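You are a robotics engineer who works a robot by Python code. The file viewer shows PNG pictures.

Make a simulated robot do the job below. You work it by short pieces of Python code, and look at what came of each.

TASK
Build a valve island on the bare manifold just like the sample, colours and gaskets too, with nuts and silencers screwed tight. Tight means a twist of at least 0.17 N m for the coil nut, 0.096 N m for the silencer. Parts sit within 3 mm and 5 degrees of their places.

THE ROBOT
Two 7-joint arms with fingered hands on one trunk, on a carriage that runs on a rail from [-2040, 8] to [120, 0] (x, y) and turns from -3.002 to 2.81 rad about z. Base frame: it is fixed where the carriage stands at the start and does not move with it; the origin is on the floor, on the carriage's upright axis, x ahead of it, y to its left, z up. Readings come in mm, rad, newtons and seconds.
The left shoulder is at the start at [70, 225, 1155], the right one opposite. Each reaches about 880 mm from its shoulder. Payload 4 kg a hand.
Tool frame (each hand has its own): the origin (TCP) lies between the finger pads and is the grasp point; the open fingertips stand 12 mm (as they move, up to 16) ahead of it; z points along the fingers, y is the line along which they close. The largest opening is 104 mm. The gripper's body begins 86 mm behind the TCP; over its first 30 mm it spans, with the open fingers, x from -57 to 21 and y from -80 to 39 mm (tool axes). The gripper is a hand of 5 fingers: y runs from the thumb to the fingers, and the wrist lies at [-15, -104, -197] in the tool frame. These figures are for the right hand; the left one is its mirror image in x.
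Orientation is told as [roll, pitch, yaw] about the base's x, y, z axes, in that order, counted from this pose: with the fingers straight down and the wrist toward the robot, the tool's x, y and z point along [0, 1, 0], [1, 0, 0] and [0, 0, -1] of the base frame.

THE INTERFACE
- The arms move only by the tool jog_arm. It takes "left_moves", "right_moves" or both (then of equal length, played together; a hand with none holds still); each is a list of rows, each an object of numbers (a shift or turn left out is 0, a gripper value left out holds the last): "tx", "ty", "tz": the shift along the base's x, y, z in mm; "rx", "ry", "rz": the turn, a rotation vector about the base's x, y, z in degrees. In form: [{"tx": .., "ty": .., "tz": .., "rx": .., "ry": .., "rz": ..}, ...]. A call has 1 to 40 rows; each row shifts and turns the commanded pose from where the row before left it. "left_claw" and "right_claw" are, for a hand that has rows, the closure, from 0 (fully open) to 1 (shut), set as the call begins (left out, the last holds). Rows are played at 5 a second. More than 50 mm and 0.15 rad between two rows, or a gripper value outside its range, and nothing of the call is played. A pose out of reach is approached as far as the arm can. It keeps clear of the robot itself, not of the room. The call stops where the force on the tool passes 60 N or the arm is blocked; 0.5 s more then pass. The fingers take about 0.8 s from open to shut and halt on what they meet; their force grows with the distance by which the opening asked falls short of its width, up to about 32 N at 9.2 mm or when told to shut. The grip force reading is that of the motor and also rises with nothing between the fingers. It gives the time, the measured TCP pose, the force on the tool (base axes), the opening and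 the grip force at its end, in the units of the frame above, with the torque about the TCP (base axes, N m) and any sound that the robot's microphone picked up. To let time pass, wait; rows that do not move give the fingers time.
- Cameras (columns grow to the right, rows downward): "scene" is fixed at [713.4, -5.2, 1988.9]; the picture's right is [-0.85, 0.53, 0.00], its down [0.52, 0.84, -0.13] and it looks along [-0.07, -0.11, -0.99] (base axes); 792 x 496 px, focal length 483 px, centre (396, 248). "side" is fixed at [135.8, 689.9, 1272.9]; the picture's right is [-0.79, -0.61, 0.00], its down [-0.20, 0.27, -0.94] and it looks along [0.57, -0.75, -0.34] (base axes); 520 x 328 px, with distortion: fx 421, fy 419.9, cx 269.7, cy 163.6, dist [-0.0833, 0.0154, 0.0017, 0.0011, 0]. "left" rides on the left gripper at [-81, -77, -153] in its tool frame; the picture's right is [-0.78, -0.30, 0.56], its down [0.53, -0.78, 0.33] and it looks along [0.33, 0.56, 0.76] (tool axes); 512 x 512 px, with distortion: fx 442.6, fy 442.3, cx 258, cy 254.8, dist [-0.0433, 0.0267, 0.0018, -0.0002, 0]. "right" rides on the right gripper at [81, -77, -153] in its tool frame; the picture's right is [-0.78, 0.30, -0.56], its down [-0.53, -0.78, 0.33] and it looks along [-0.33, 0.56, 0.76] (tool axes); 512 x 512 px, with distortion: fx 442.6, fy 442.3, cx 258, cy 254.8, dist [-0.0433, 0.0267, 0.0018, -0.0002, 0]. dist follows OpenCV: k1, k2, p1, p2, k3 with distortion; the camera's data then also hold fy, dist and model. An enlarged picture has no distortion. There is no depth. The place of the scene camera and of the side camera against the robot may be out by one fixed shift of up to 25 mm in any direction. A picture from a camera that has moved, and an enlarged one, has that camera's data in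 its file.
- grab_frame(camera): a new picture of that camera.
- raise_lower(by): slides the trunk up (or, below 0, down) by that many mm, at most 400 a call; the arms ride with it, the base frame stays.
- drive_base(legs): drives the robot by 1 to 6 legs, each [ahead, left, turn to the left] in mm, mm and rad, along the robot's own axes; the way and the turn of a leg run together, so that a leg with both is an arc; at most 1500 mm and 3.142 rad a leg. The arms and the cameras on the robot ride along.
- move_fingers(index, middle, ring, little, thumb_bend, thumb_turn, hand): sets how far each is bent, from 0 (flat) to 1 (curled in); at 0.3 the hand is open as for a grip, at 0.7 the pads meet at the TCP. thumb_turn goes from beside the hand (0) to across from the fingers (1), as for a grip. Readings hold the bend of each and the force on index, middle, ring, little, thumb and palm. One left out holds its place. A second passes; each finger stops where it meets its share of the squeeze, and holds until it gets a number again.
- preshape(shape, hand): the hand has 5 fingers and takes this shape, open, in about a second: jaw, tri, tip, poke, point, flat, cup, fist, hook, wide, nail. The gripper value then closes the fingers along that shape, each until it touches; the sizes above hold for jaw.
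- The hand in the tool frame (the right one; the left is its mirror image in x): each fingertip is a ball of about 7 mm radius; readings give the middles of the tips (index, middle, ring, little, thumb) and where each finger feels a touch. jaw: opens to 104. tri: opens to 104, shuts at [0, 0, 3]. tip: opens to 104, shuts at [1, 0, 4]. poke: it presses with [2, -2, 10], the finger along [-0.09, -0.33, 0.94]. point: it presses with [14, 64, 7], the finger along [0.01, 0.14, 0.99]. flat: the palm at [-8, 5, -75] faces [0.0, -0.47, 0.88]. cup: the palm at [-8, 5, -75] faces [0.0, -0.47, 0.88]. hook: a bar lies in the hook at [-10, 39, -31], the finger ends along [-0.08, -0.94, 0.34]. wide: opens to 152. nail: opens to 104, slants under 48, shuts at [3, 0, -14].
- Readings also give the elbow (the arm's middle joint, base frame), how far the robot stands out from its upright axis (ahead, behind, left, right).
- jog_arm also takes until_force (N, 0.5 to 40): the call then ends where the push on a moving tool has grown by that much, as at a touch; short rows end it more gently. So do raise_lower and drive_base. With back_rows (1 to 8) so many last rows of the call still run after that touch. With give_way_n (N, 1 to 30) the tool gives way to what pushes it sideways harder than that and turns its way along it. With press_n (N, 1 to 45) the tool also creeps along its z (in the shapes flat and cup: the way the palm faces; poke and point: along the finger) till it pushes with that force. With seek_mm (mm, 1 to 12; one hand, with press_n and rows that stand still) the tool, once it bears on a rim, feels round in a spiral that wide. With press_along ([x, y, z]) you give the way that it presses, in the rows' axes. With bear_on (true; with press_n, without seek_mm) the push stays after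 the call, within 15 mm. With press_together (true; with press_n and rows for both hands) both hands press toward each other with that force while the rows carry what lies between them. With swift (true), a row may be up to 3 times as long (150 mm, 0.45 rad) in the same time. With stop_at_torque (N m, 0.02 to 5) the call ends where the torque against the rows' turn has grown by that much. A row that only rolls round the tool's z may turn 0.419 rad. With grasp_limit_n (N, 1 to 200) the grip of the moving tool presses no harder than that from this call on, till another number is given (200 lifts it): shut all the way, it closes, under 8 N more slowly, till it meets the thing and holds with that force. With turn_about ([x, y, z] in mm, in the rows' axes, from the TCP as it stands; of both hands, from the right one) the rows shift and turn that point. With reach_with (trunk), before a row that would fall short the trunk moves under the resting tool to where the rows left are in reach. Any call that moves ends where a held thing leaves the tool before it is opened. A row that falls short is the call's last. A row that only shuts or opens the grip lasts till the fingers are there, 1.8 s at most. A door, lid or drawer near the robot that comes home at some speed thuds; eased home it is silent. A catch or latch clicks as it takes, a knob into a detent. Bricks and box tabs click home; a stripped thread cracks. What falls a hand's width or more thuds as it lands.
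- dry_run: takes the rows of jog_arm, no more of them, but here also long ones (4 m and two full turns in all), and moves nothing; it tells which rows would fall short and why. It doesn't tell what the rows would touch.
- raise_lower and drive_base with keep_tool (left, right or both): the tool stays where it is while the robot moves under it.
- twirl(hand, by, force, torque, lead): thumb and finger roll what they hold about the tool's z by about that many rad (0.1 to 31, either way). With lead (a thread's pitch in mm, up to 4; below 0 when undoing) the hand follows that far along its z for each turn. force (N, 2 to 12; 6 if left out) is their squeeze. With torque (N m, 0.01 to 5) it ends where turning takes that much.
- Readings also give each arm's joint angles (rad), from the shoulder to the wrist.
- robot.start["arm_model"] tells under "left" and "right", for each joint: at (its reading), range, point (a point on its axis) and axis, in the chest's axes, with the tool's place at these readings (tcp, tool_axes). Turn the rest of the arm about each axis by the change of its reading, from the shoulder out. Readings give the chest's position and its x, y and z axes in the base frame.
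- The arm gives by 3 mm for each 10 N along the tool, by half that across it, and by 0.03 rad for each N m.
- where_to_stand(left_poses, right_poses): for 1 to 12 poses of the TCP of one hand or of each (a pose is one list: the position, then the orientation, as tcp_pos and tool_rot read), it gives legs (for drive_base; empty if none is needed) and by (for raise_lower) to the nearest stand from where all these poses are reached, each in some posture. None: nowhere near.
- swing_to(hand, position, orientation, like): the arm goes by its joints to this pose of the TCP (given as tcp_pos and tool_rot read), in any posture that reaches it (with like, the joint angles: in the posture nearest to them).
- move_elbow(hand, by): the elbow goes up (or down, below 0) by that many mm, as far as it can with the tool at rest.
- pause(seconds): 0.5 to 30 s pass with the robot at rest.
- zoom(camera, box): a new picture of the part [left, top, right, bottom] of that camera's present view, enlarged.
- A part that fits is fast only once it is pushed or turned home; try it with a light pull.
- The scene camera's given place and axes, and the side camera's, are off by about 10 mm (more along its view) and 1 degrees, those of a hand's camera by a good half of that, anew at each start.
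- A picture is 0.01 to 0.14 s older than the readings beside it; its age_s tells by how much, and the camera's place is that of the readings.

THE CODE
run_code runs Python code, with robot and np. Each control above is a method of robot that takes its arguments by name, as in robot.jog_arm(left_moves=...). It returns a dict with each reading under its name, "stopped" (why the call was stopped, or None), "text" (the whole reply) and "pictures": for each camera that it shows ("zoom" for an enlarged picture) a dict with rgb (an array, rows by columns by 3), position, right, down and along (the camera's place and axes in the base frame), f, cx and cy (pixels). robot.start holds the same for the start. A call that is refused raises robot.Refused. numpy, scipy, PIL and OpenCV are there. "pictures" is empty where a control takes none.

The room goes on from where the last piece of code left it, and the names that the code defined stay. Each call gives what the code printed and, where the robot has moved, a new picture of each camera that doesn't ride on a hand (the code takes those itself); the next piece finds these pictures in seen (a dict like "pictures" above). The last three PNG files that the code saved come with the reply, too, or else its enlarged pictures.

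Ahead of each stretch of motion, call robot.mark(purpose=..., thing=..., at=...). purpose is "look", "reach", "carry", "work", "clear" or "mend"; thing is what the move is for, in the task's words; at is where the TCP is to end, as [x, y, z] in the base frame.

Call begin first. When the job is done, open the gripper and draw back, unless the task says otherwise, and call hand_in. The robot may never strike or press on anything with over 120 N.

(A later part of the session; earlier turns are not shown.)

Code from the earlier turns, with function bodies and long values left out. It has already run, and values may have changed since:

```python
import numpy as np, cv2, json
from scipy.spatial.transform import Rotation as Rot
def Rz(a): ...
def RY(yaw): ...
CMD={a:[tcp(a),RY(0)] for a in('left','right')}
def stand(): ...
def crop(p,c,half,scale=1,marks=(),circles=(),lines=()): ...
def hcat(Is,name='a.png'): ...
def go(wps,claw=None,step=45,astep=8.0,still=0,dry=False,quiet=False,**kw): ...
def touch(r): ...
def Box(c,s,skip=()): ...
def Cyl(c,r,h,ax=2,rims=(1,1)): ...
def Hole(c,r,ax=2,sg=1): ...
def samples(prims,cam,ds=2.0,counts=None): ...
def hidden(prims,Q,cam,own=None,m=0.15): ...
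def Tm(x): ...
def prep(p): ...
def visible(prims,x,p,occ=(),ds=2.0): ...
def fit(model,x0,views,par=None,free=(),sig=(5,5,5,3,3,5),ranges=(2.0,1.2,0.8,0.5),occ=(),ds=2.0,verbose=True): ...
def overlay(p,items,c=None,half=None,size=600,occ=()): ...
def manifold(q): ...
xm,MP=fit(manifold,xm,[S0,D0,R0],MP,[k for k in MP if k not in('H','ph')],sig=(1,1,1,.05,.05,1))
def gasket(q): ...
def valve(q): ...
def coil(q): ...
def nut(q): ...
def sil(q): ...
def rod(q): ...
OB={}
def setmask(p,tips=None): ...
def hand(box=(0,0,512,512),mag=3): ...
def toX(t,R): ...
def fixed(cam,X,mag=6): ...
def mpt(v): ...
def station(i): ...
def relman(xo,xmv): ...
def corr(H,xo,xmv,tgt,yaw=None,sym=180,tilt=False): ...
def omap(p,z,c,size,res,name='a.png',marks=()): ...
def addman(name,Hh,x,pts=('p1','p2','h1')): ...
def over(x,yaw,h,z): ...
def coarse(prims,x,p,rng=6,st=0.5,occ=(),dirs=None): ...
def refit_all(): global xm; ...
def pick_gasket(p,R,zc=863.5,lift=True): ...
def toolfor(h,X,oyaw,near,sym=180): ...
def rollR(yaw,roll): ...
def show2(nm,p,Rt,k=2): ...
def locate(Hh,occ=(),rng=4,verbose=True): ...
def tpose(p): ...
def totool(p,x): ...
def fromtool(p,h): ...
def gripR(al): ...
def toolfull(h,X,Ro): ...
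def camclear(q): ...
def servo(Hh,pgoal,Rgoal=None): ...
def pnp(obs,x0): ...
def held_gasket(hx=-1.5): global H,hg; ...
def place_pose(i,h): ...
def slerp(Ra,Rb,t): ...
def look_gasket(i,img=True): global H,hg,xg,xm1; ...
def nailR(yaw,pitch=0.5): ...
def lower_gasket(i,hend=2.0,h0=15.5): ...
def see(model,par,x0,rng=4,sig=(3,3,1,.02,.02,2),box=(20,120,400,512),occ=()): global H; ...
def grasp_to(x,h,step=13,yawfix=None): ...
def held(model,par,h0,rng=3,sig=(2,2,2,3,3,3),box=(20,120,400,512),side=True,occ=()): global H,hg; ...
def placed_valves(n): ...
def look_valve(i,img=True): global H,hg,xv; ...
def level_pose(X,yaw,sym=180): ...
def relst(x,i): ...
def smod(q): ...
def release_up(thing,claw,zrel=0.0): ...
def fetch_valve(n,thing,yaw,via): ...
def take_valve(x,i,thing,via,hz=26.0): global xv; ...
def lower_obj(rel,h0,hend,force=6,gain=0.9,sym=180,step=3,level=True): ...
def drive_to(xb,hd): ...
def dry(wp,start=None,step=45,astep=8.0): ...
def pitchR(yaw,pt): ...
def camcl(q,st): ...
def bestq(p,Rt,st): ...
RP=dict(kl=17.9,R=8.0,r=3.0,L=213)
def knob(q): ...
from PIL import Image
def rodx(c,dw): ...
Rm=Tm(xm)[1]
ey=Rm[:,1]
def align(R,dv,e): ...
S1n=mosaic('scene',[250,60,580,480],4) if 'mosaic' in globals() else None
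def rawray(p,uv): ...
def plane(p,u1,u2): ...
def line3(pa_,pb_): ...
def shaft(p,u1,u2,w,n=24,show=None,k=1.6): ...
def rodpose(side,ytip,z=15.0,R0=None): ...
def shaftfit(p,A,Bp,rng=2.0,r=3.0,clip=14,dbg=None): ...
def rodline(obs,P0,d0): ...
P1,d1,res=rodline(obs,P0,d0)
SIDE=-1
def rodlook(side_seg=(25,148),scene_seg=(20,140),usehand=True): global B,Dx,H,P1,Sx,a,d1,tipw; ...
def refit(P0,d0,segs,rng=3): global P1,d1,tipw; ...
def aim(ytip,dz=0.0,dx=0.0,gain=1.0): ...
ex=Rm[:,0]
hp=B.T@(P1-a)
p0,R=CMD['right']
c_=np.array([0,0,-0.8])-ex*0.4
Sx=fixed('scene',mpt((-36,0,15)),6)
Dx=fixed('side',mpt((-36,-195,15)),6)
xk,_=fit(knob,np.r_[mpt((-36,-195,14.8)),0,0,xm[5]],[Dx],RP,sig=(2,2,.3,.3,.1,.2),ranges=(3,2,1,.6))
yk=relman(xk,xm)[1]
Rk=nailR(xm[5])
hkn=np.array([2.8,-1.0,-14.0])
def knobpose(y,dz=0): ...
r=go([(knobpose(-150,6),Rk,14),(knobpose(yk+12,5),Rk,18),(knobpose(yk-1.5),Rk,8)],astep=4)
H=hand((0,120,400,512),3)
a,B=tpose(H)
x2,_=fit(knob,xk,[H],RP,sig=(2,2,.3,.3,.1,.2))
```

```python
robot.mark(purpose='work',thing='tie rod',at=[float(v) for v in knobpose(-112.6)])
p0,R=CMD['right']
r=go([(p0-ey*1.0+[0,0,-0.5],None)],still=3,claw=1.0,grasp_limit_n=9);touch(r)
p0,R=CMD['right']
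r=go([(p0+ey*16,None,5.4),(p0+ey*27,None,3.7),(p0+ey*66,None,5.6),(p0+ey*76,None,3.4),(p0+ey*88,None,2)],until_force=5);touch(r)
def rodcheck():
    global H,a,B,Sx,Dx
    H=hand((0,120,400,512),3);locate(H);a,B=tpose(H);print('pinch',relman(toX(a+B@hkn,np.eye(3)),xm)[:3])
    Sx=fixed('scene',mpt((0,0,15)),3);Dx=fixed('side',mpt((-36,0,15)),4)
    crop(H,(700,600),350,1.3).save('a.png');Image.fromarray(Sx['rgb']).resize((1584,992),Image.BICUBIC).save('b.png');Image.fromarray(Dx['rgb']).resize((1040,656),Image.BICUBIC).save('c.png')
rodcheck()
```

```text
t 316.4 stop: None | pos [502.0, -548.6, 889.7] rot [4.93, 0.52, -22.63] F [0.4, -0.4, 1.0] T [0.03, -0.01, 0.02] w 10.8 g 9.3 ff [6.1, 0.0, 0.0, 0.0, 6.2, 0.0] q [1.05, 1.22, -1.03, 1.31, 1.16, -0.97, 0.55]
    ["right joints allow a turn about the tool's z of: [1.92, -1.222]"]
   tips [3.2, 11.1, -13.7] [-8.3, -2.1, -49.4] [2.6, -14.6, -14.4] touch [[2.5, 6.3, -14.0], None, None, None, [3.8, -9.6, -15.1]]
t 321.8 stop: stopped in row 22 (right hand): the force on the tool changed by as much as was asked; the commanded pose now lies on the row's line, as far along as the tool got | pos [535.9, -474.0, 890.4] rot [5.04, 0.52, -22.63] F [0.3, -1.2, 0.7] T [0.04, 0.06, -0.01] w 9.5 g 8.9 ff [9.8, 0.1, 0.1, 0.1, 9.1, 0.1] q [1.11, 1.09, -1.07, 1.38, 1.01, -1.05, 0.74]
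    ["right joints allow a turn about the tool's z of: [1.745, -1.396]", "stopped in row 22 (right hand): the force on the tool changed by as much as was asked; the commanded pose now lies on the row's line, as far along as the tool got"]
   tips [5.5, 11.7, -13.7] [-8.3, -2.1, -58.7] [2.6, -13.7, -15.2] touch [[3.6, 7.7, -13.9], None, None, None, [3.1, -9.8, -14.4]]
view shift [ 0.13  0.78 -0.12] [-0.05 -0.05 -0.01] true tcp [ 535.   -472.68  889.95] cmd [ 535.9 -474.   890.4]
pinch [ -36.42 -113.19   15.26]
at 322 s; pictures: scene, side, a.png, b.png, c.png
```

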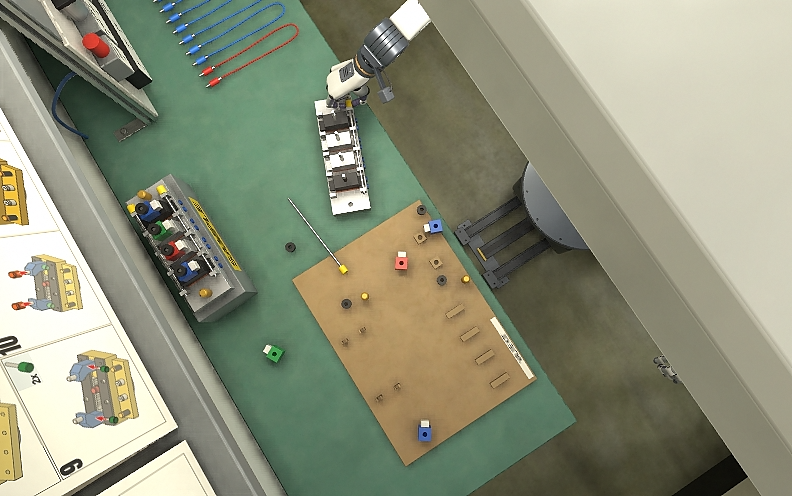

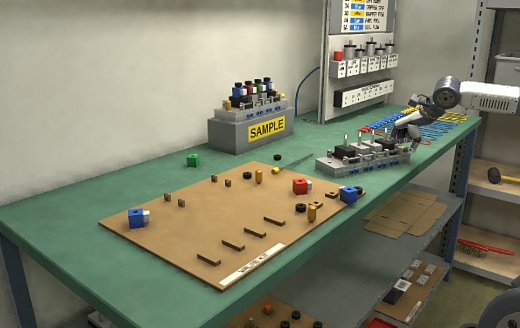

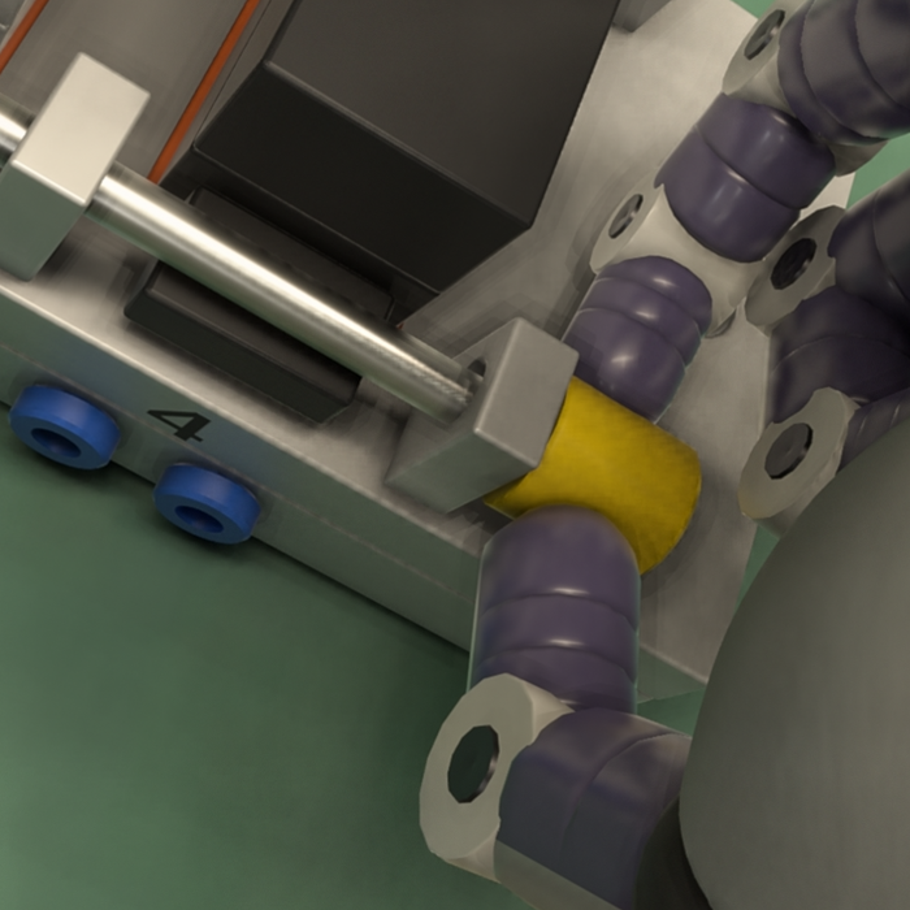

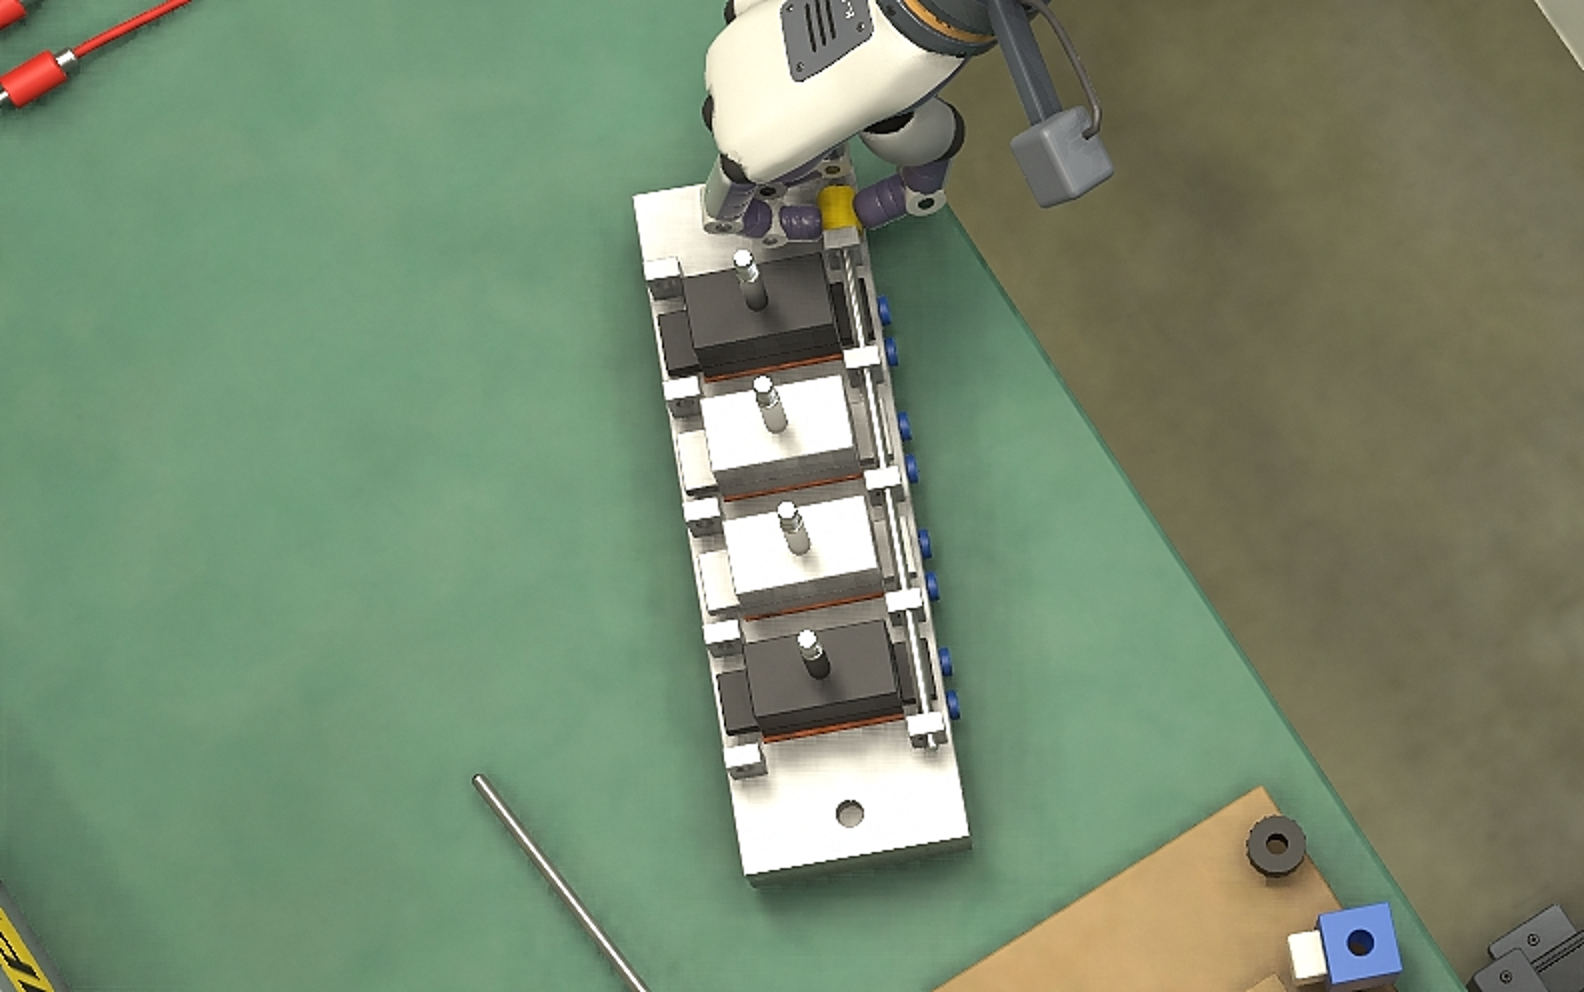

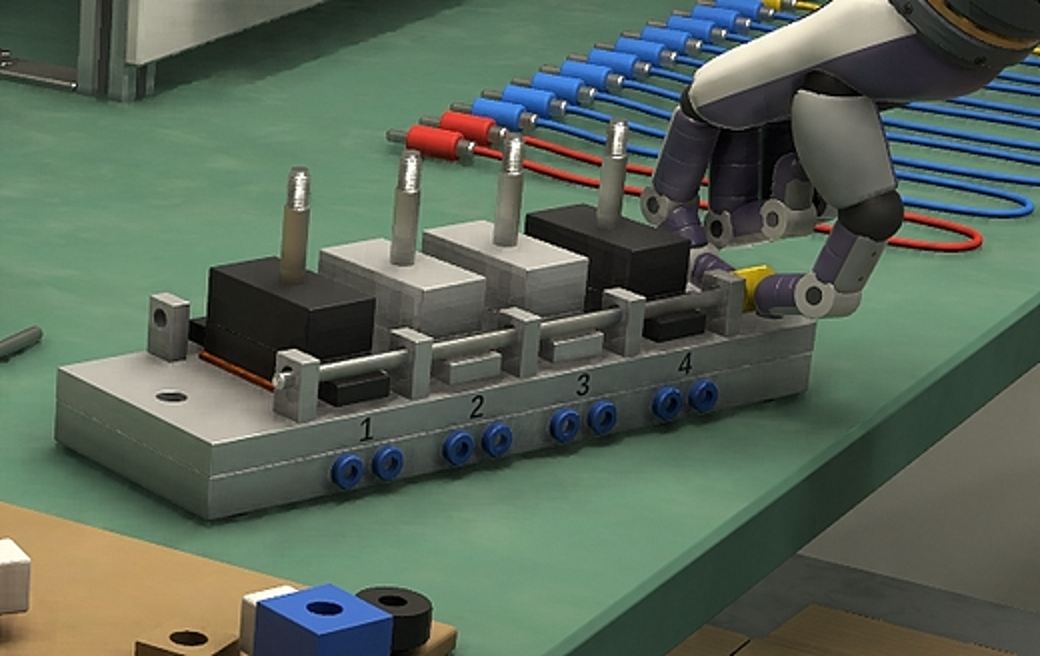

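```python
x2,_=fit(knob,np.r_[mpt((-36,-113,14.8)),0,0,xm[5]],[H,Sx],RP,sig=(1,2,.3,.3,.1,.2),occ=[(manifold(MP),xm)]);print(relman(x2,xm))
xs,_=fit(manifold,xm,[Sx],MP,sig=(3,3,.1,.1,.1,.5));print(xs-xm)
k1,R1=Tm(OB['rod1']);d_r1=R1[:,1];g1=k1+d_r1*(221.6-146);print(g1,d_r1)
y1=185.5;Rg=rollR(y1,-8.5)@Rot.from_euler('x',0.5,degrees=True).as_matrix();print(Rg.T@d_r1)
pg=g1-Rg@[2.8,-1.5,-11.5]
for hd in(0.0,0.15,0.25,0.33,0.41):
    st=(120,hd,1150);print('heading',hd)
    show2('pick',pg,Rg,1);show2('lift',pg+[0,0,120],Rg,1)
    for y in(-270,-113): show2('ins%d'%y,mpt((36,y,5)),rollR(-24,-11),1)
```

```text
fit [ 534.49 -469.83  903.73   -0.02    0.    -22.56] sd [0.11 0.19 0.27 0.29 0.1  0.24] n [24, 43] inl 0.73 {}
[ -37.1  -112.31   14.84   -0.02    0.06    0.06]
fit [ 611.9  -380.43  888.93    0.01    0.04  -22.62] sd [0.05 0.07 0.1  0.07 0.21 0.03] n [1135] inl 0.83 {}
[-0.04 -0.01  0.    0.01  0.1  -0.  ]
[ 763.68 -220.01  871.74] [ 0.1  -0.99 -0.06]
[0.98 0.   0.21]
heading 0.0
ins-270 0.77 [-0.38  1.04  0.78  1.6   1.19 -1.23  0.12] [ 143. -525.  995.]
ins-113 0.59 [-0.08  1.91 -0.42  1.92  1.15 -0.44  1.2 ] [ 217. -548. 1255.]
heading 0.15
pick 0.10 [ 1.61  0.26 -2.38  0.55  2.3  -1.88 -2.91] [ 563. -237. 1150.]
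lift 0.00 [ 1.86  0.26 -2.52  0.64  2.45 -2.   -2.91] [ 553. -240. 1229.]
ins-270 0.53 [ 1.15  2.04 -1.58  1.61  1.93 -0.51  0.05] [ 148. -540. 1205.]
ins-113 0.54 [ 0.67  1.96 -1.16  1.97  1.18 -0.46  1.08] [ 209. -539. 1243.]
heading 0.25
pick 0.18 [ 1.67  0.49 -2.29  0.79  2.21 -1.83 -2.79] [ 577. -266. 1166.]
lift 0.05 [ 1.93  0.48 -2.44  0.85  2.35 -1.96 -2.8 ] [ 564. -268. 1243.]
ins-270 0.41 [ 1.07  2.16 -1.65  1.6   2.18 -0.44 -0.16] [ 169. -523. 1232.]
ins-113 0.49 [ 1.28  2.07 -1.62  1.99  1.22 -0.62  0.87] [ 184. -534. 1191.]
heading 0.33
pick 0.21 [ 1.73  0.63 -2.35  0.92  2.23 -1.78 -2.76] [ 587. -276. 1181.]
lift 0.05 [ 2.01  0.6  -2.52  0.97  2.36 -1.92 -2.77] [ 571. -277. 1256.]
ins-270 0.36 [ 0.19  2.2  -1.58  1.59 -2.14 -0.5  -1.66] [ 320. -472. 1331.]
ins-113 0.38 [ 1.15  2.19 -1.61  1.99  1.27 -0.5   0.87] [ 196. -517. 1223.]
heading 0.41
pick 0.20 [ 1.71  0.81 -2.21  1.03  2.09 -1.81 -2.68] [ 592. -297. 1171.]
lift 0.06 [ 2.02  0.79 -2.4   1.08  2.23 -1.95 -2.68] [ 578. -299. 1246.]
ins-270 0.41 [-0.45  2.16 -1.62  1.56 -1.56 -0.99 -1.85] [ 458. -419. 1306.]
ins-113 0.28 [ 0.84  2.29 -1.59  1.99  1.31 -0.23  0.96] [ 239. -487. 1290.]
at 322 s; pictures: none, as the robot has not moved
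```

```python
for pt in(0.5,8,14):
  Rg=rollR(y1,-1.5)@Rot.from_euler('x',pt,degrees=True).as_matrix();pg=g1-Rg@[2.8,-1.5,-11.5]
  for hd in(0.15,0.25,0.33):
    st=(120,hd,1150);show2('pitch %d hd %.2f pick'%(pt,hd),pg,Rg,1);show2('      hover',pg+[0,0,70],Rg,1)
HD=0.25;Rg=rollR(y1,-1.5)@Rot.from_euler('x',12,degrees=True).as_matrix();pg=g1-Rg@[2.8,-1.5,-11.5];print(Rg.T@d_r1,pg)
st=stand();Rb=Rz(st[1]-HD);ph=pg+[0,0,125];Rh=Rz(np.radians(-25))@Rg
pre=np.r_[st[0],0,0]+Rb@(ph-[120,0,0]);Rpre=Rb@Rh;print(pre)
p0,R=CMD['right']
wp=[(p0-ey*3+[0,0,30],None,15),(p0-ey*8+[0,0,95],RY(-5),35),((p0+pre)/2+[0,0,55],RY(70)),(pre,Rpre)]
print(dry(wp))
```

```text
pitch 0 hd 0.15 pick 0.06 [ 1.54  0.35 -2.02  0.54  2.07 -1.94 -2.92] [ 559. -262. 1132.]
      hover 0.04 [ 1.74  0.34 -2.3   0.63  2.33 -1.96 -2.93] [ 557. -263. 1191.]
pitch 0 hd 0.25 pick 0.14 [ 1.61  0.56 -2.1   0.78  2.13 -1.86 -2.84] [ 573. -288. 1152.]
      hover 0.13 [ 1.84  0.52 -2.4   0.84  2.37 -1.88 -2.87] [ 568. -281. 1215.]
pitch 0 hd 0.33 pick 0.19 [ 1.66  0.71 -2.15  0.91  2.15 -1.82 -2.8 ] [ 581. -300. 1164.]
      hover 0.11 [ 1.84  0.71 -2.27  0.96  2.24 -1.89 -2.78] [ 575. -304. 1209.]
pitch 8 hd 0.15 pick 0.21 [ 1.58  0.49 -1.94  0.83  1.99 -1.79 -2.78] [ 550. -309. 1147.]
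      hover 0.19 [ 1.81  0.46 -2.22  0.88  2.23 -1.8  -2.81] [ 546. -302. 1211.]
pitch 8 hd 0.25 pick 0.26 [ 1.63  0.68 -1.99  1.    2.01 -1.75 -2.72] [ 560. -325. 1158.]
      hover 0.24 [ 1.89  0.63 -2.3   1.03  2.25 -1.75 -2.76] [ 555. -316. 1225.]
pitch 8 hd 0.33 pick 0.28 [ 1.67  0.82 -2.03  1.1   2.01 -1.72 -2.69] [ 567. -335. 1164.]
      hover 0.21 [ 1.86  0.82 -2.15  1.14  2.11 -1.8  -2.68] [ 561. -337. 1209.]
pitch 14 hd 0.15 pick 0.29 [ 1.65  0.56 -2.01  1.    2.   -1.65 -2.71] [ 541. -332. 1165.]
      hover 0.28 [ 1.81  0.56 -2.1   1.03  2.1  -1.72 -2.71] [ 535. -333. 1210.]
pitch 14 hd 0.25 pick 0.33 [ 1.7   0.74 -2.06  1.14  2.   -1.61 -2.67] [ 551. -344. 1174.]
      hover 0.32 [ 1.88  0.73 -2.16  1.17  2.1  -1.69 -2.67] [ 544. -345. 1219.]
pitch 14 hd 0.33 pick 0.36 [ 1.74  0.87 -2.11  1.23  1.99 -1.59 -2.64] [ 558. -352. 1179.]
      hover 0.33 [ 1.94  0.86 -2.22  1.26  2.09 -1.67 -2.64] [ 550. -353. 1223.]
[1.   0.02 0.09] [ 764.36 -217.43  860.11]
[ 453.97 -367.41  985.11]
(True, 'every row is in reach', 26)
at 322 s; pictures: scene, side
```

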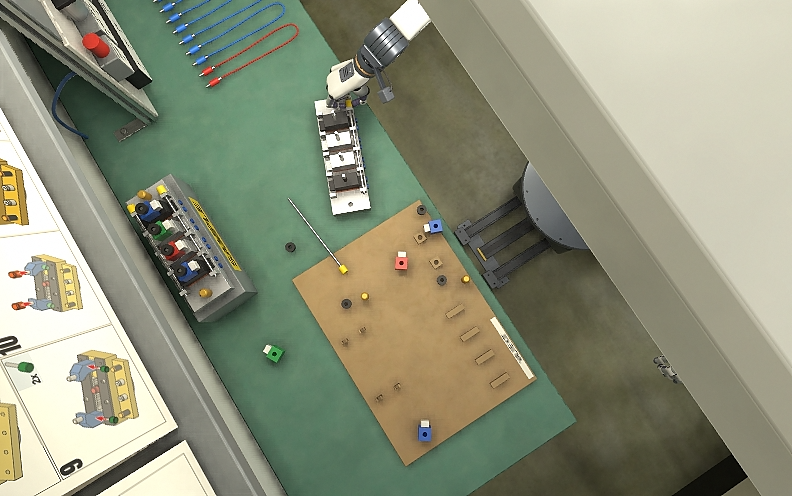

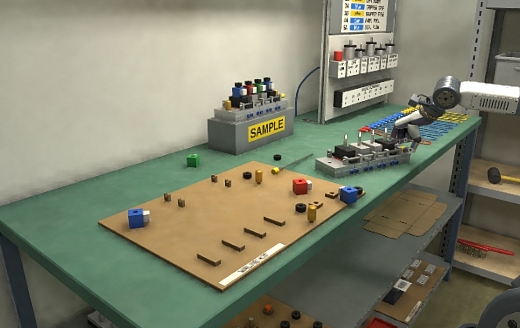

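```python
robot.mark(purpose='clear',thing='tie rod',at=[float(v) for v in p0+[0,0,95]])
r=go([],still=2,claw=0.76,grasp_limit_n=200,quiet=True)
r=go(wp[:2],quiet=True)
robot.mark(purpose='reach',thing='tie rod',at=[float(v) for v in pg])
r=go(wp[2:],claw=0.8)
drive_to(120,HD)
print(dry([(pg+[0,0,45],Rg),(pg,Rg)]))
```

```text
t 329.7 stop: None | pos [453.0, -365.3, 983.6] rot [1.6, 12.26, 147.02] F [-0.5, 0.5, 0.6] T [-0.01, -0.01, -0.02] w 19.8 g 0.0 ff [0.0, 0.0, 0.1, 0.0, 0.0, 0.0] q [1.6, 0.8, -1.45, 1.08, 1.87, -1.99, -2.17]
    ["right joints allow a turn about the tool's z of: [4.887, -0.873]"]
stand [ 120.      0.25 1145.  ] None
[ 764.26 -220.71  984.71] [ 762.6 -216.8  984.9]
(True, 'every row is in reach', 5)
at 332 s; pictures: scene, side
```

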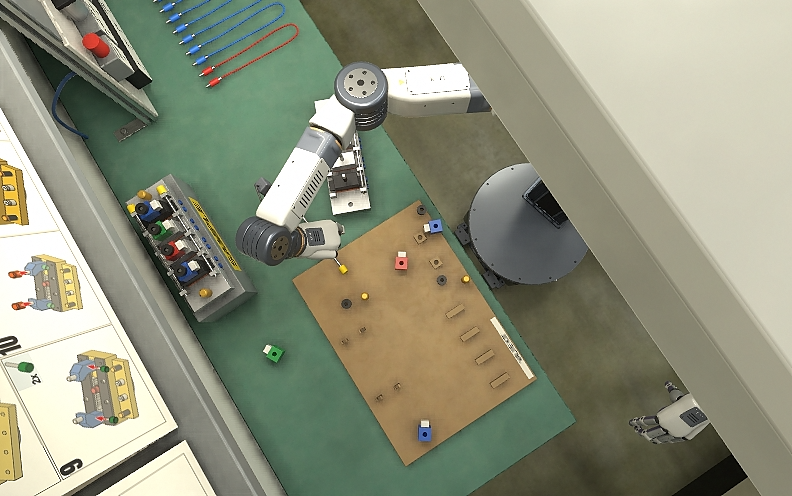

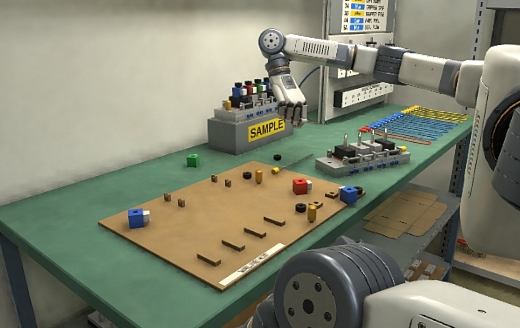

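```python
r=go([(pg+[0,0,60],Rg,22),(pg+[0,0,22],Rg,19)],astep=8.5);print(camclear(np.array(r['right_joint angles'])))
H=hand((0,120,512,512),3);a,B=tpose(H);Dx=fixed('side',g1,6)
Ltip=145.;P0=k1+d_r1*(221.6-Ltip)
refit(P0,d_r1,[(H,(25,105),1),(S1n,(0,135),1),(Dx,(-40,135),1)],rng=2.5)
print('axis vs plan',P1-P0,'a',a,CMD['right'][0])
Image.fromarray(H['rgb']).save('b.png');Image.fromarray(Dx['rgb']).resize((1040,656),Image.BICUBIC).save('c.png')
```

```text
t 333.7 stop: None | pos [764.5, -216.6, 881.5] rot [1.66, 12.03, -173.95] F [-0.7, -0.4, -0.5] T [-0.02, 0.03, 0.01] w 19.8 g 0.2 ff [0.0, 0.0, 0.0, 0.1, 0.0, 0.1] q [1.52, 0.76, -1.66, 1.11, 1.78, -1.85, -2.62]
    ["right joints allow a turn about the tool's z of: [2.443, -0.524]"]
[ 97. 104. 119.]
right 0.66 [-0.74 -0.87]; scene 0.73 [-1.86 -2.25]; side 0.43 [0.54 1.65]; 
pinch [ 79.72 206.11 -18.61] tip [148.22  78.71 -28.73] in tool [ 5.31  1.85 10.16] [0.995, 0.019, 0.094] res [-0.69 -0.91  0.87  0.96 -0.2  -0.34]
axis vs plan [ 1.03  0.18 -1.28] a [ 763.95 -215.29  880.57] [ 764.36 -217.43  882.11]
at 334 s; pictures: scene, side, a.png, b.png, c.png
```

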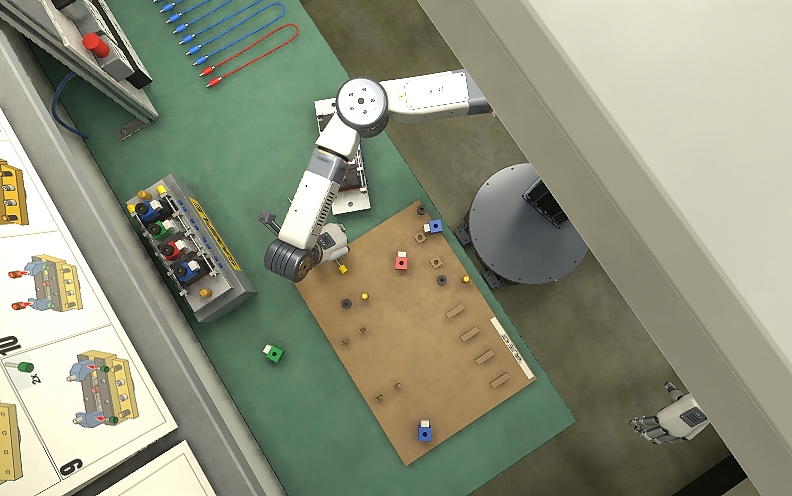

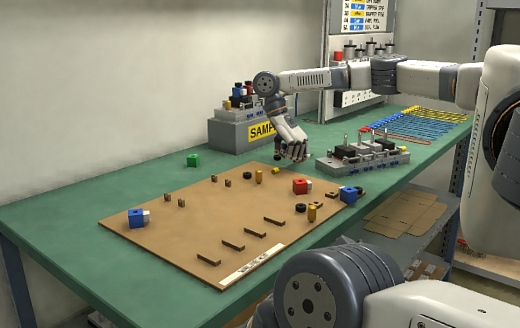

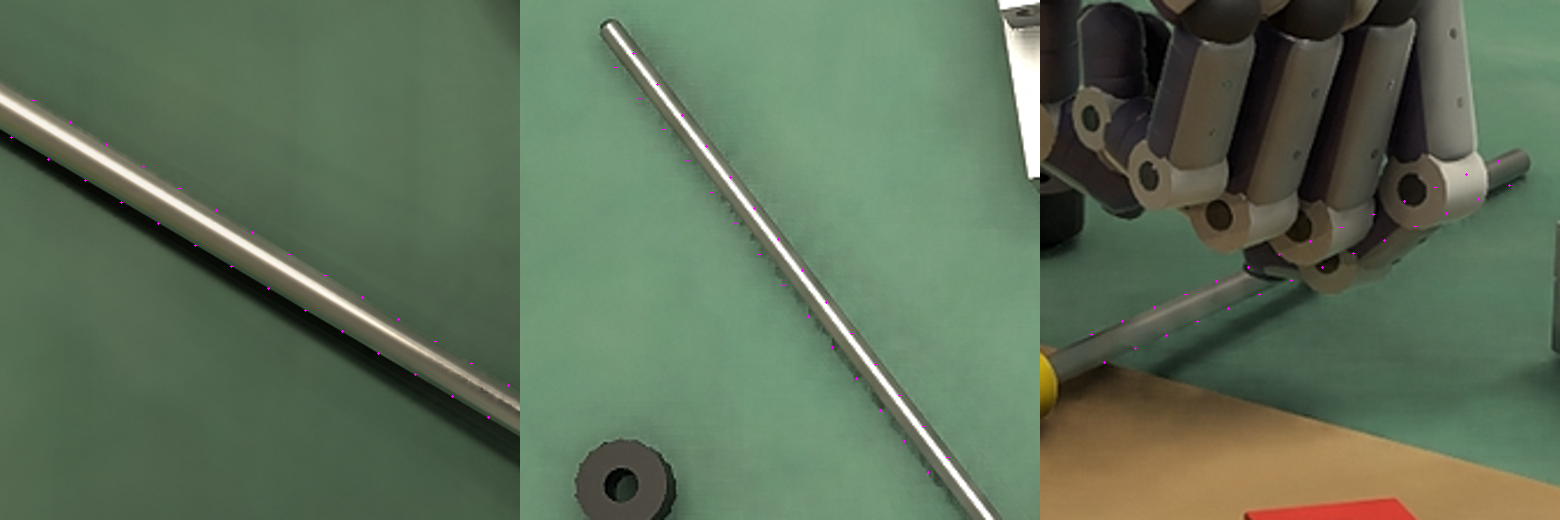

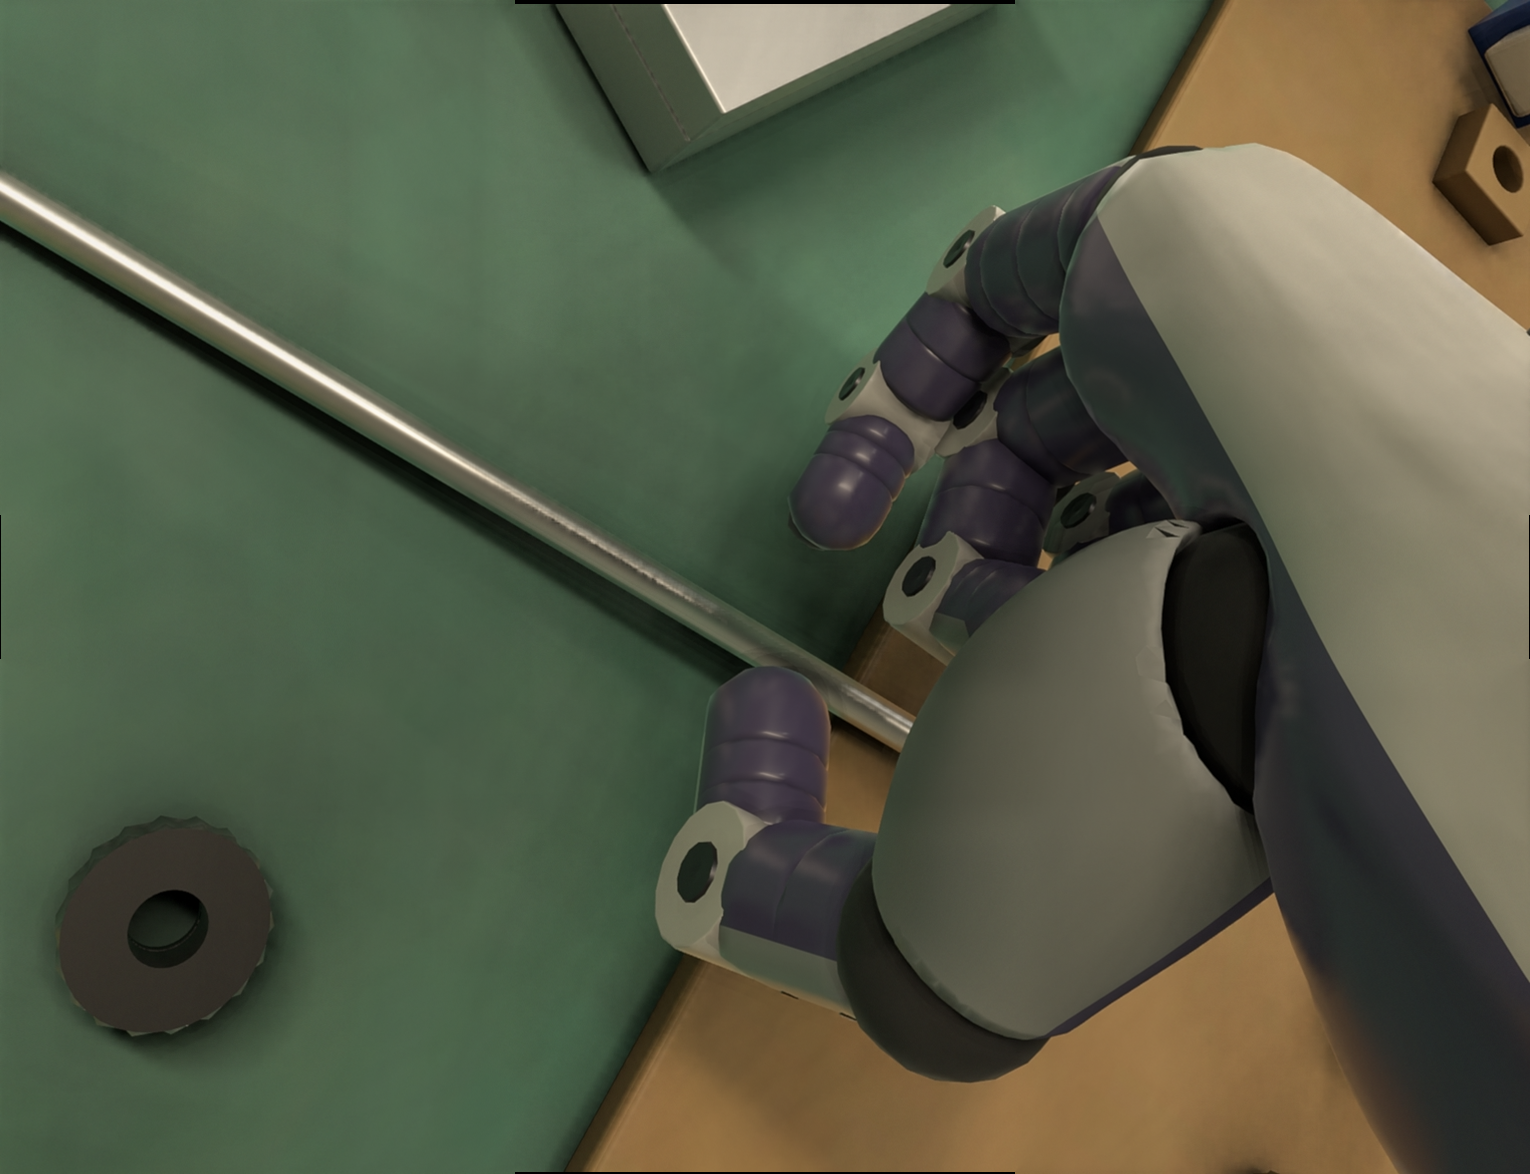

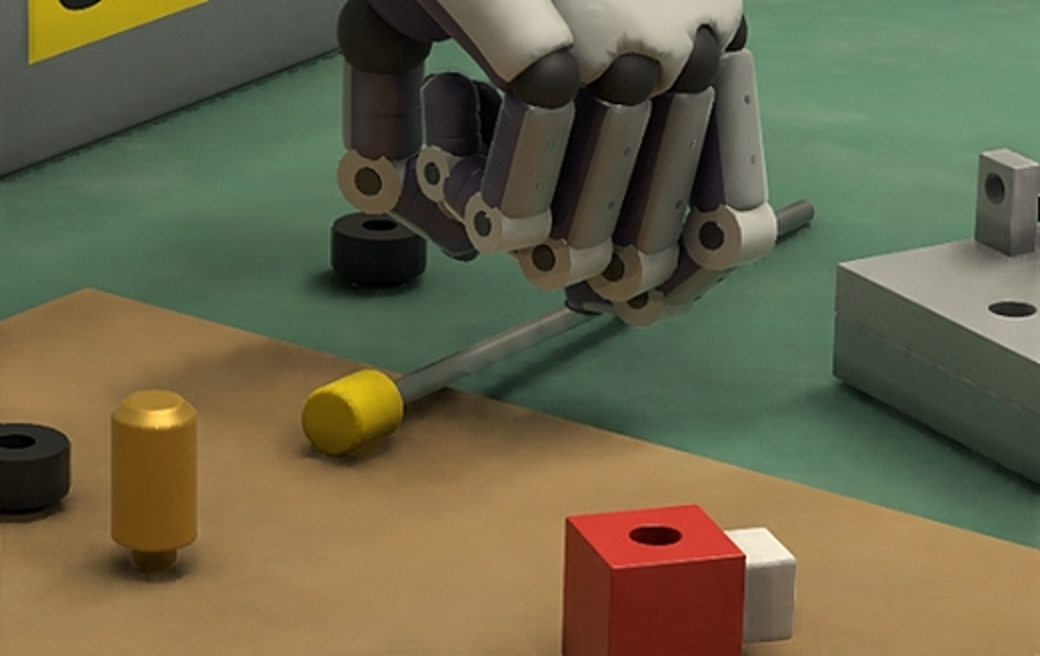

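```python
(t_,n_),sc,o=shaftfit(H,P0+d_r1*25,P0+d_r1*105,2.5);e1=np.cross(d_r1,[0,0,1]);e1/=np.linalg.norm(e1)
Pw=P0+e1*(n_@(t_-P0))/(n_@e1);print(Pw-P0,B.T@(Pw-a))
pgoal=Pw-B@[2.8,-1.5,-12.0];d=pgoal-a;print(d)
p0,R=CMD['right'];tg=p0+np.r_[d[0]*0.8,d[1]*0.3,0];tg[2]=pgoal[2]+0.9
r=go([(tg+[0,0,8],None,14),(tg,None,4)],until_force=4);touch(r)
H=hand((0,120,512,512),3);a,B=tpose(H);Dx=fixed('side',g1,6)
(t_,n_),sc,o=shaftfit(H,P0+d_r1*15,P0+d_r1*95,2.5);Pw=P0+e1*(n_@(t_-P0))/(n_@e1);print(Pw-P0,B.T@(Pw-a),a)
crop(H,(800,600),350,1.3).save('a.png');Image.fromarray(Dx['rgb']).resize((1040,656),Image.BICUBIC).save('b.png')
```

```text
[0.72 0.07 0.  ] [5.43 1.89 8.84]
[  1.32  -3.08 -21.01]
t 335.1 stop: None | pos [764.8, -215.9, 861.5] rot [1.66, 12.15, -173.95] F [-0.6, -0.3, -0.5] T [-0.02, -0.02, 0.01] w 19.8 g 0.0 ff [0.0, 0.1, 0.0, 0.0, 0.1, 0.1] q [1.49, 0.76, -1.65, 1.09, 1.76, -1.82, -2.64]
    ["right joints allow a turn about the tool's z of: [2.269, -0.524]"]
   tips [2.6, 18.1, -13.3] [-9.0, -3.7, -47.4] [4.1, -17.4, -15.5] touch None
[2.18 0.21 0.  ] [  4.18  -2.   -11.71] [ 766.07 -216.91  859.69]
at 335 s; pictures: scene, side, a.png, b.png
```

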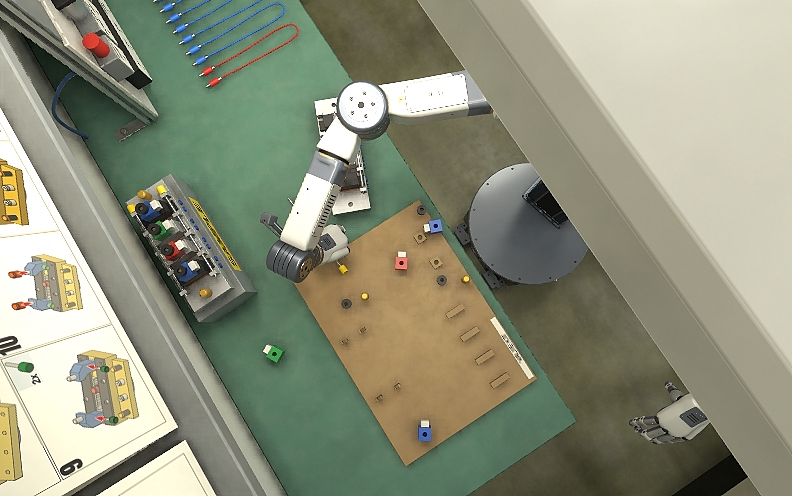

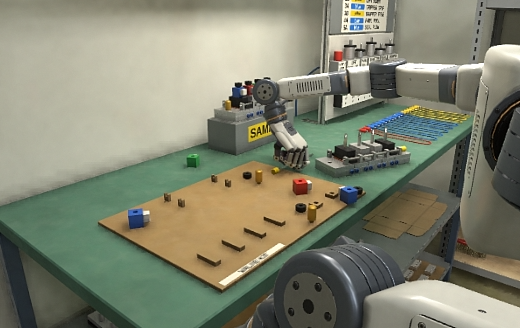

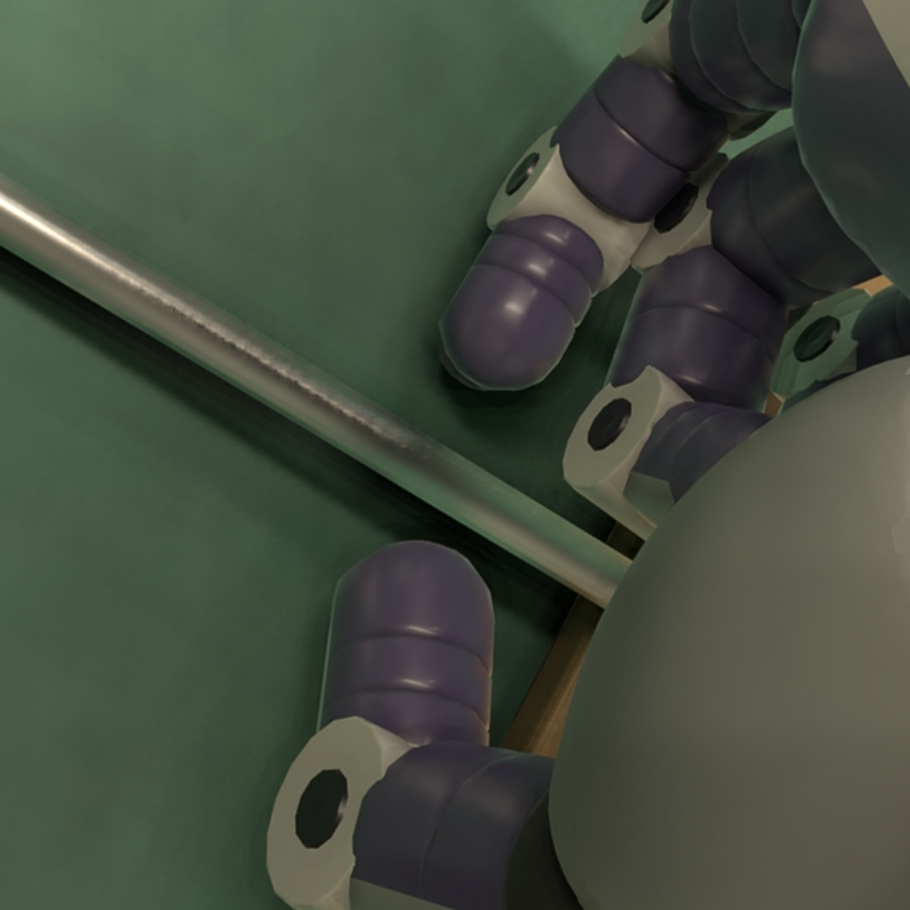

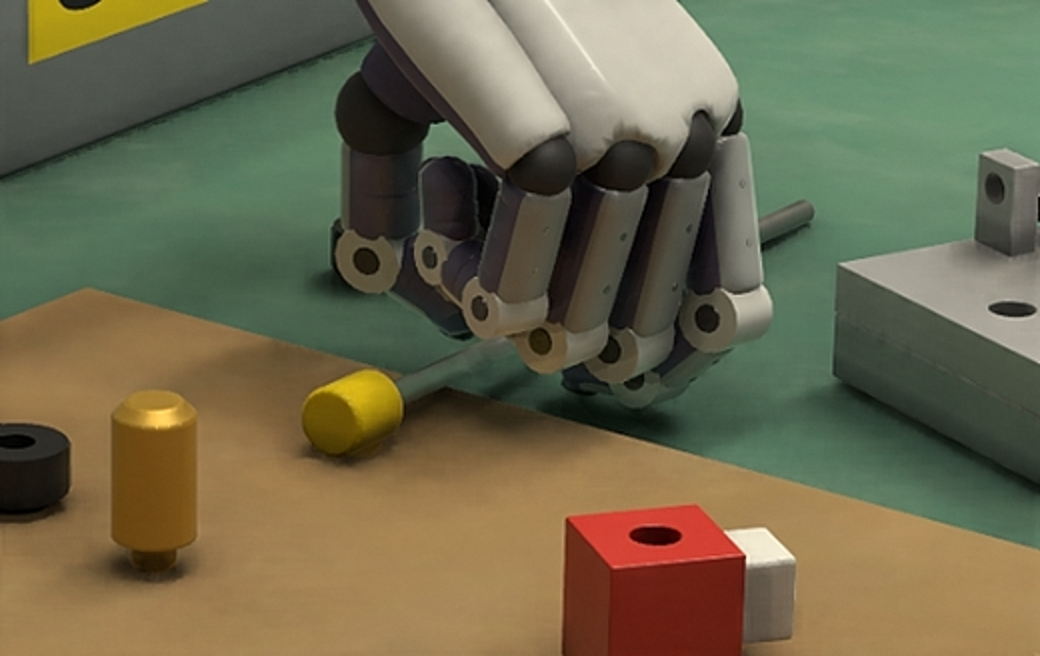

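```python
p0,R=CMD['right']
r=go([(p0+[0,0,-1.4],None)],quiet=True)
r=go([],still=6,claw=1.0,grasp_limit_n=5.5);touch(r)
H0=hand((0,120,512,512),3)
robot.mark(purpose='carry',thing='tie rod',at=[float(v) for v in mpt((36,-263,5))])
p0,R=CMD['right']
if min(r['right_finger forces'][0],r['right_finger forces'][4])>2:
    r=go([(p0+[0,0,16],None,4),(p0+[0,0,40],None,8)],still=1);touch(r)
H=hand((0,120,512,512),3);a,B=tpose(H);Dx=fixed('side',a,6);Sx=fixed('scene',a+[0,-40,0],6)
hcat([crop(H0,(650,600),650,0.6),crop(H,(650,600),650,0.6)],'a.png');Image.fromarray(Dx['rgb']).resize((1040,656),Image.BICUBIC).save('b.png');Image.fromarray(Sx['rgb']).save('c.png')
```

```text
t 338.5 stop: None | pos [765.0, -214.7, 858.4] rot [1.66, 12.15, -173.95] F [-0.1, -0.8, 0.3] T [0.02, -0.01, -0.01] w 0.5 g 5.1 ff [4.7, 0.0, 0.0, 0.0, 4.3, 0.0] q [1.48, 0.76, -1.65, 1.1, 1.76, -1.81, -2.63]
    ["right joints allow a turn about the tool's z of: [2.269, -0.524]"]
   tips [4.1, 5.4, -12.9] [-9.3, -2.9, -57.6] [2.1, -11.0, -15.5] touch [[3.7, 1.1, -12.8], None, None, None, [3.2, -4.7, -12.6]]
t 340.3 stop: None | pos [766.7, -216.5, 896.4] rot [1.66, 12.15, -173.95] F [0.3, 0.8, 0.0] T [0.01, 0.0, -0.03] w 0.1 g 5.0 ff [5.2, 0.1, 0.0, 0.1, 4.5, 0.0] q [1.56, 0.76, -1.66, 1.11, 1.79, -1.87, -2.62]
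    ["right joints allow a turn about the tool's z of: [5.236, -0.524]"]
   tips [4.2, 5.0, -12.9] [-9.3, -2.9, -57.6] [2.9, -10.7, -14.9] touch [[2.0, -0.5, -9.2], None, None, None, [3.2, -4.4, -10.8]]
at 340 s; pictures: scene, side, a.png, b.png, c.png
```

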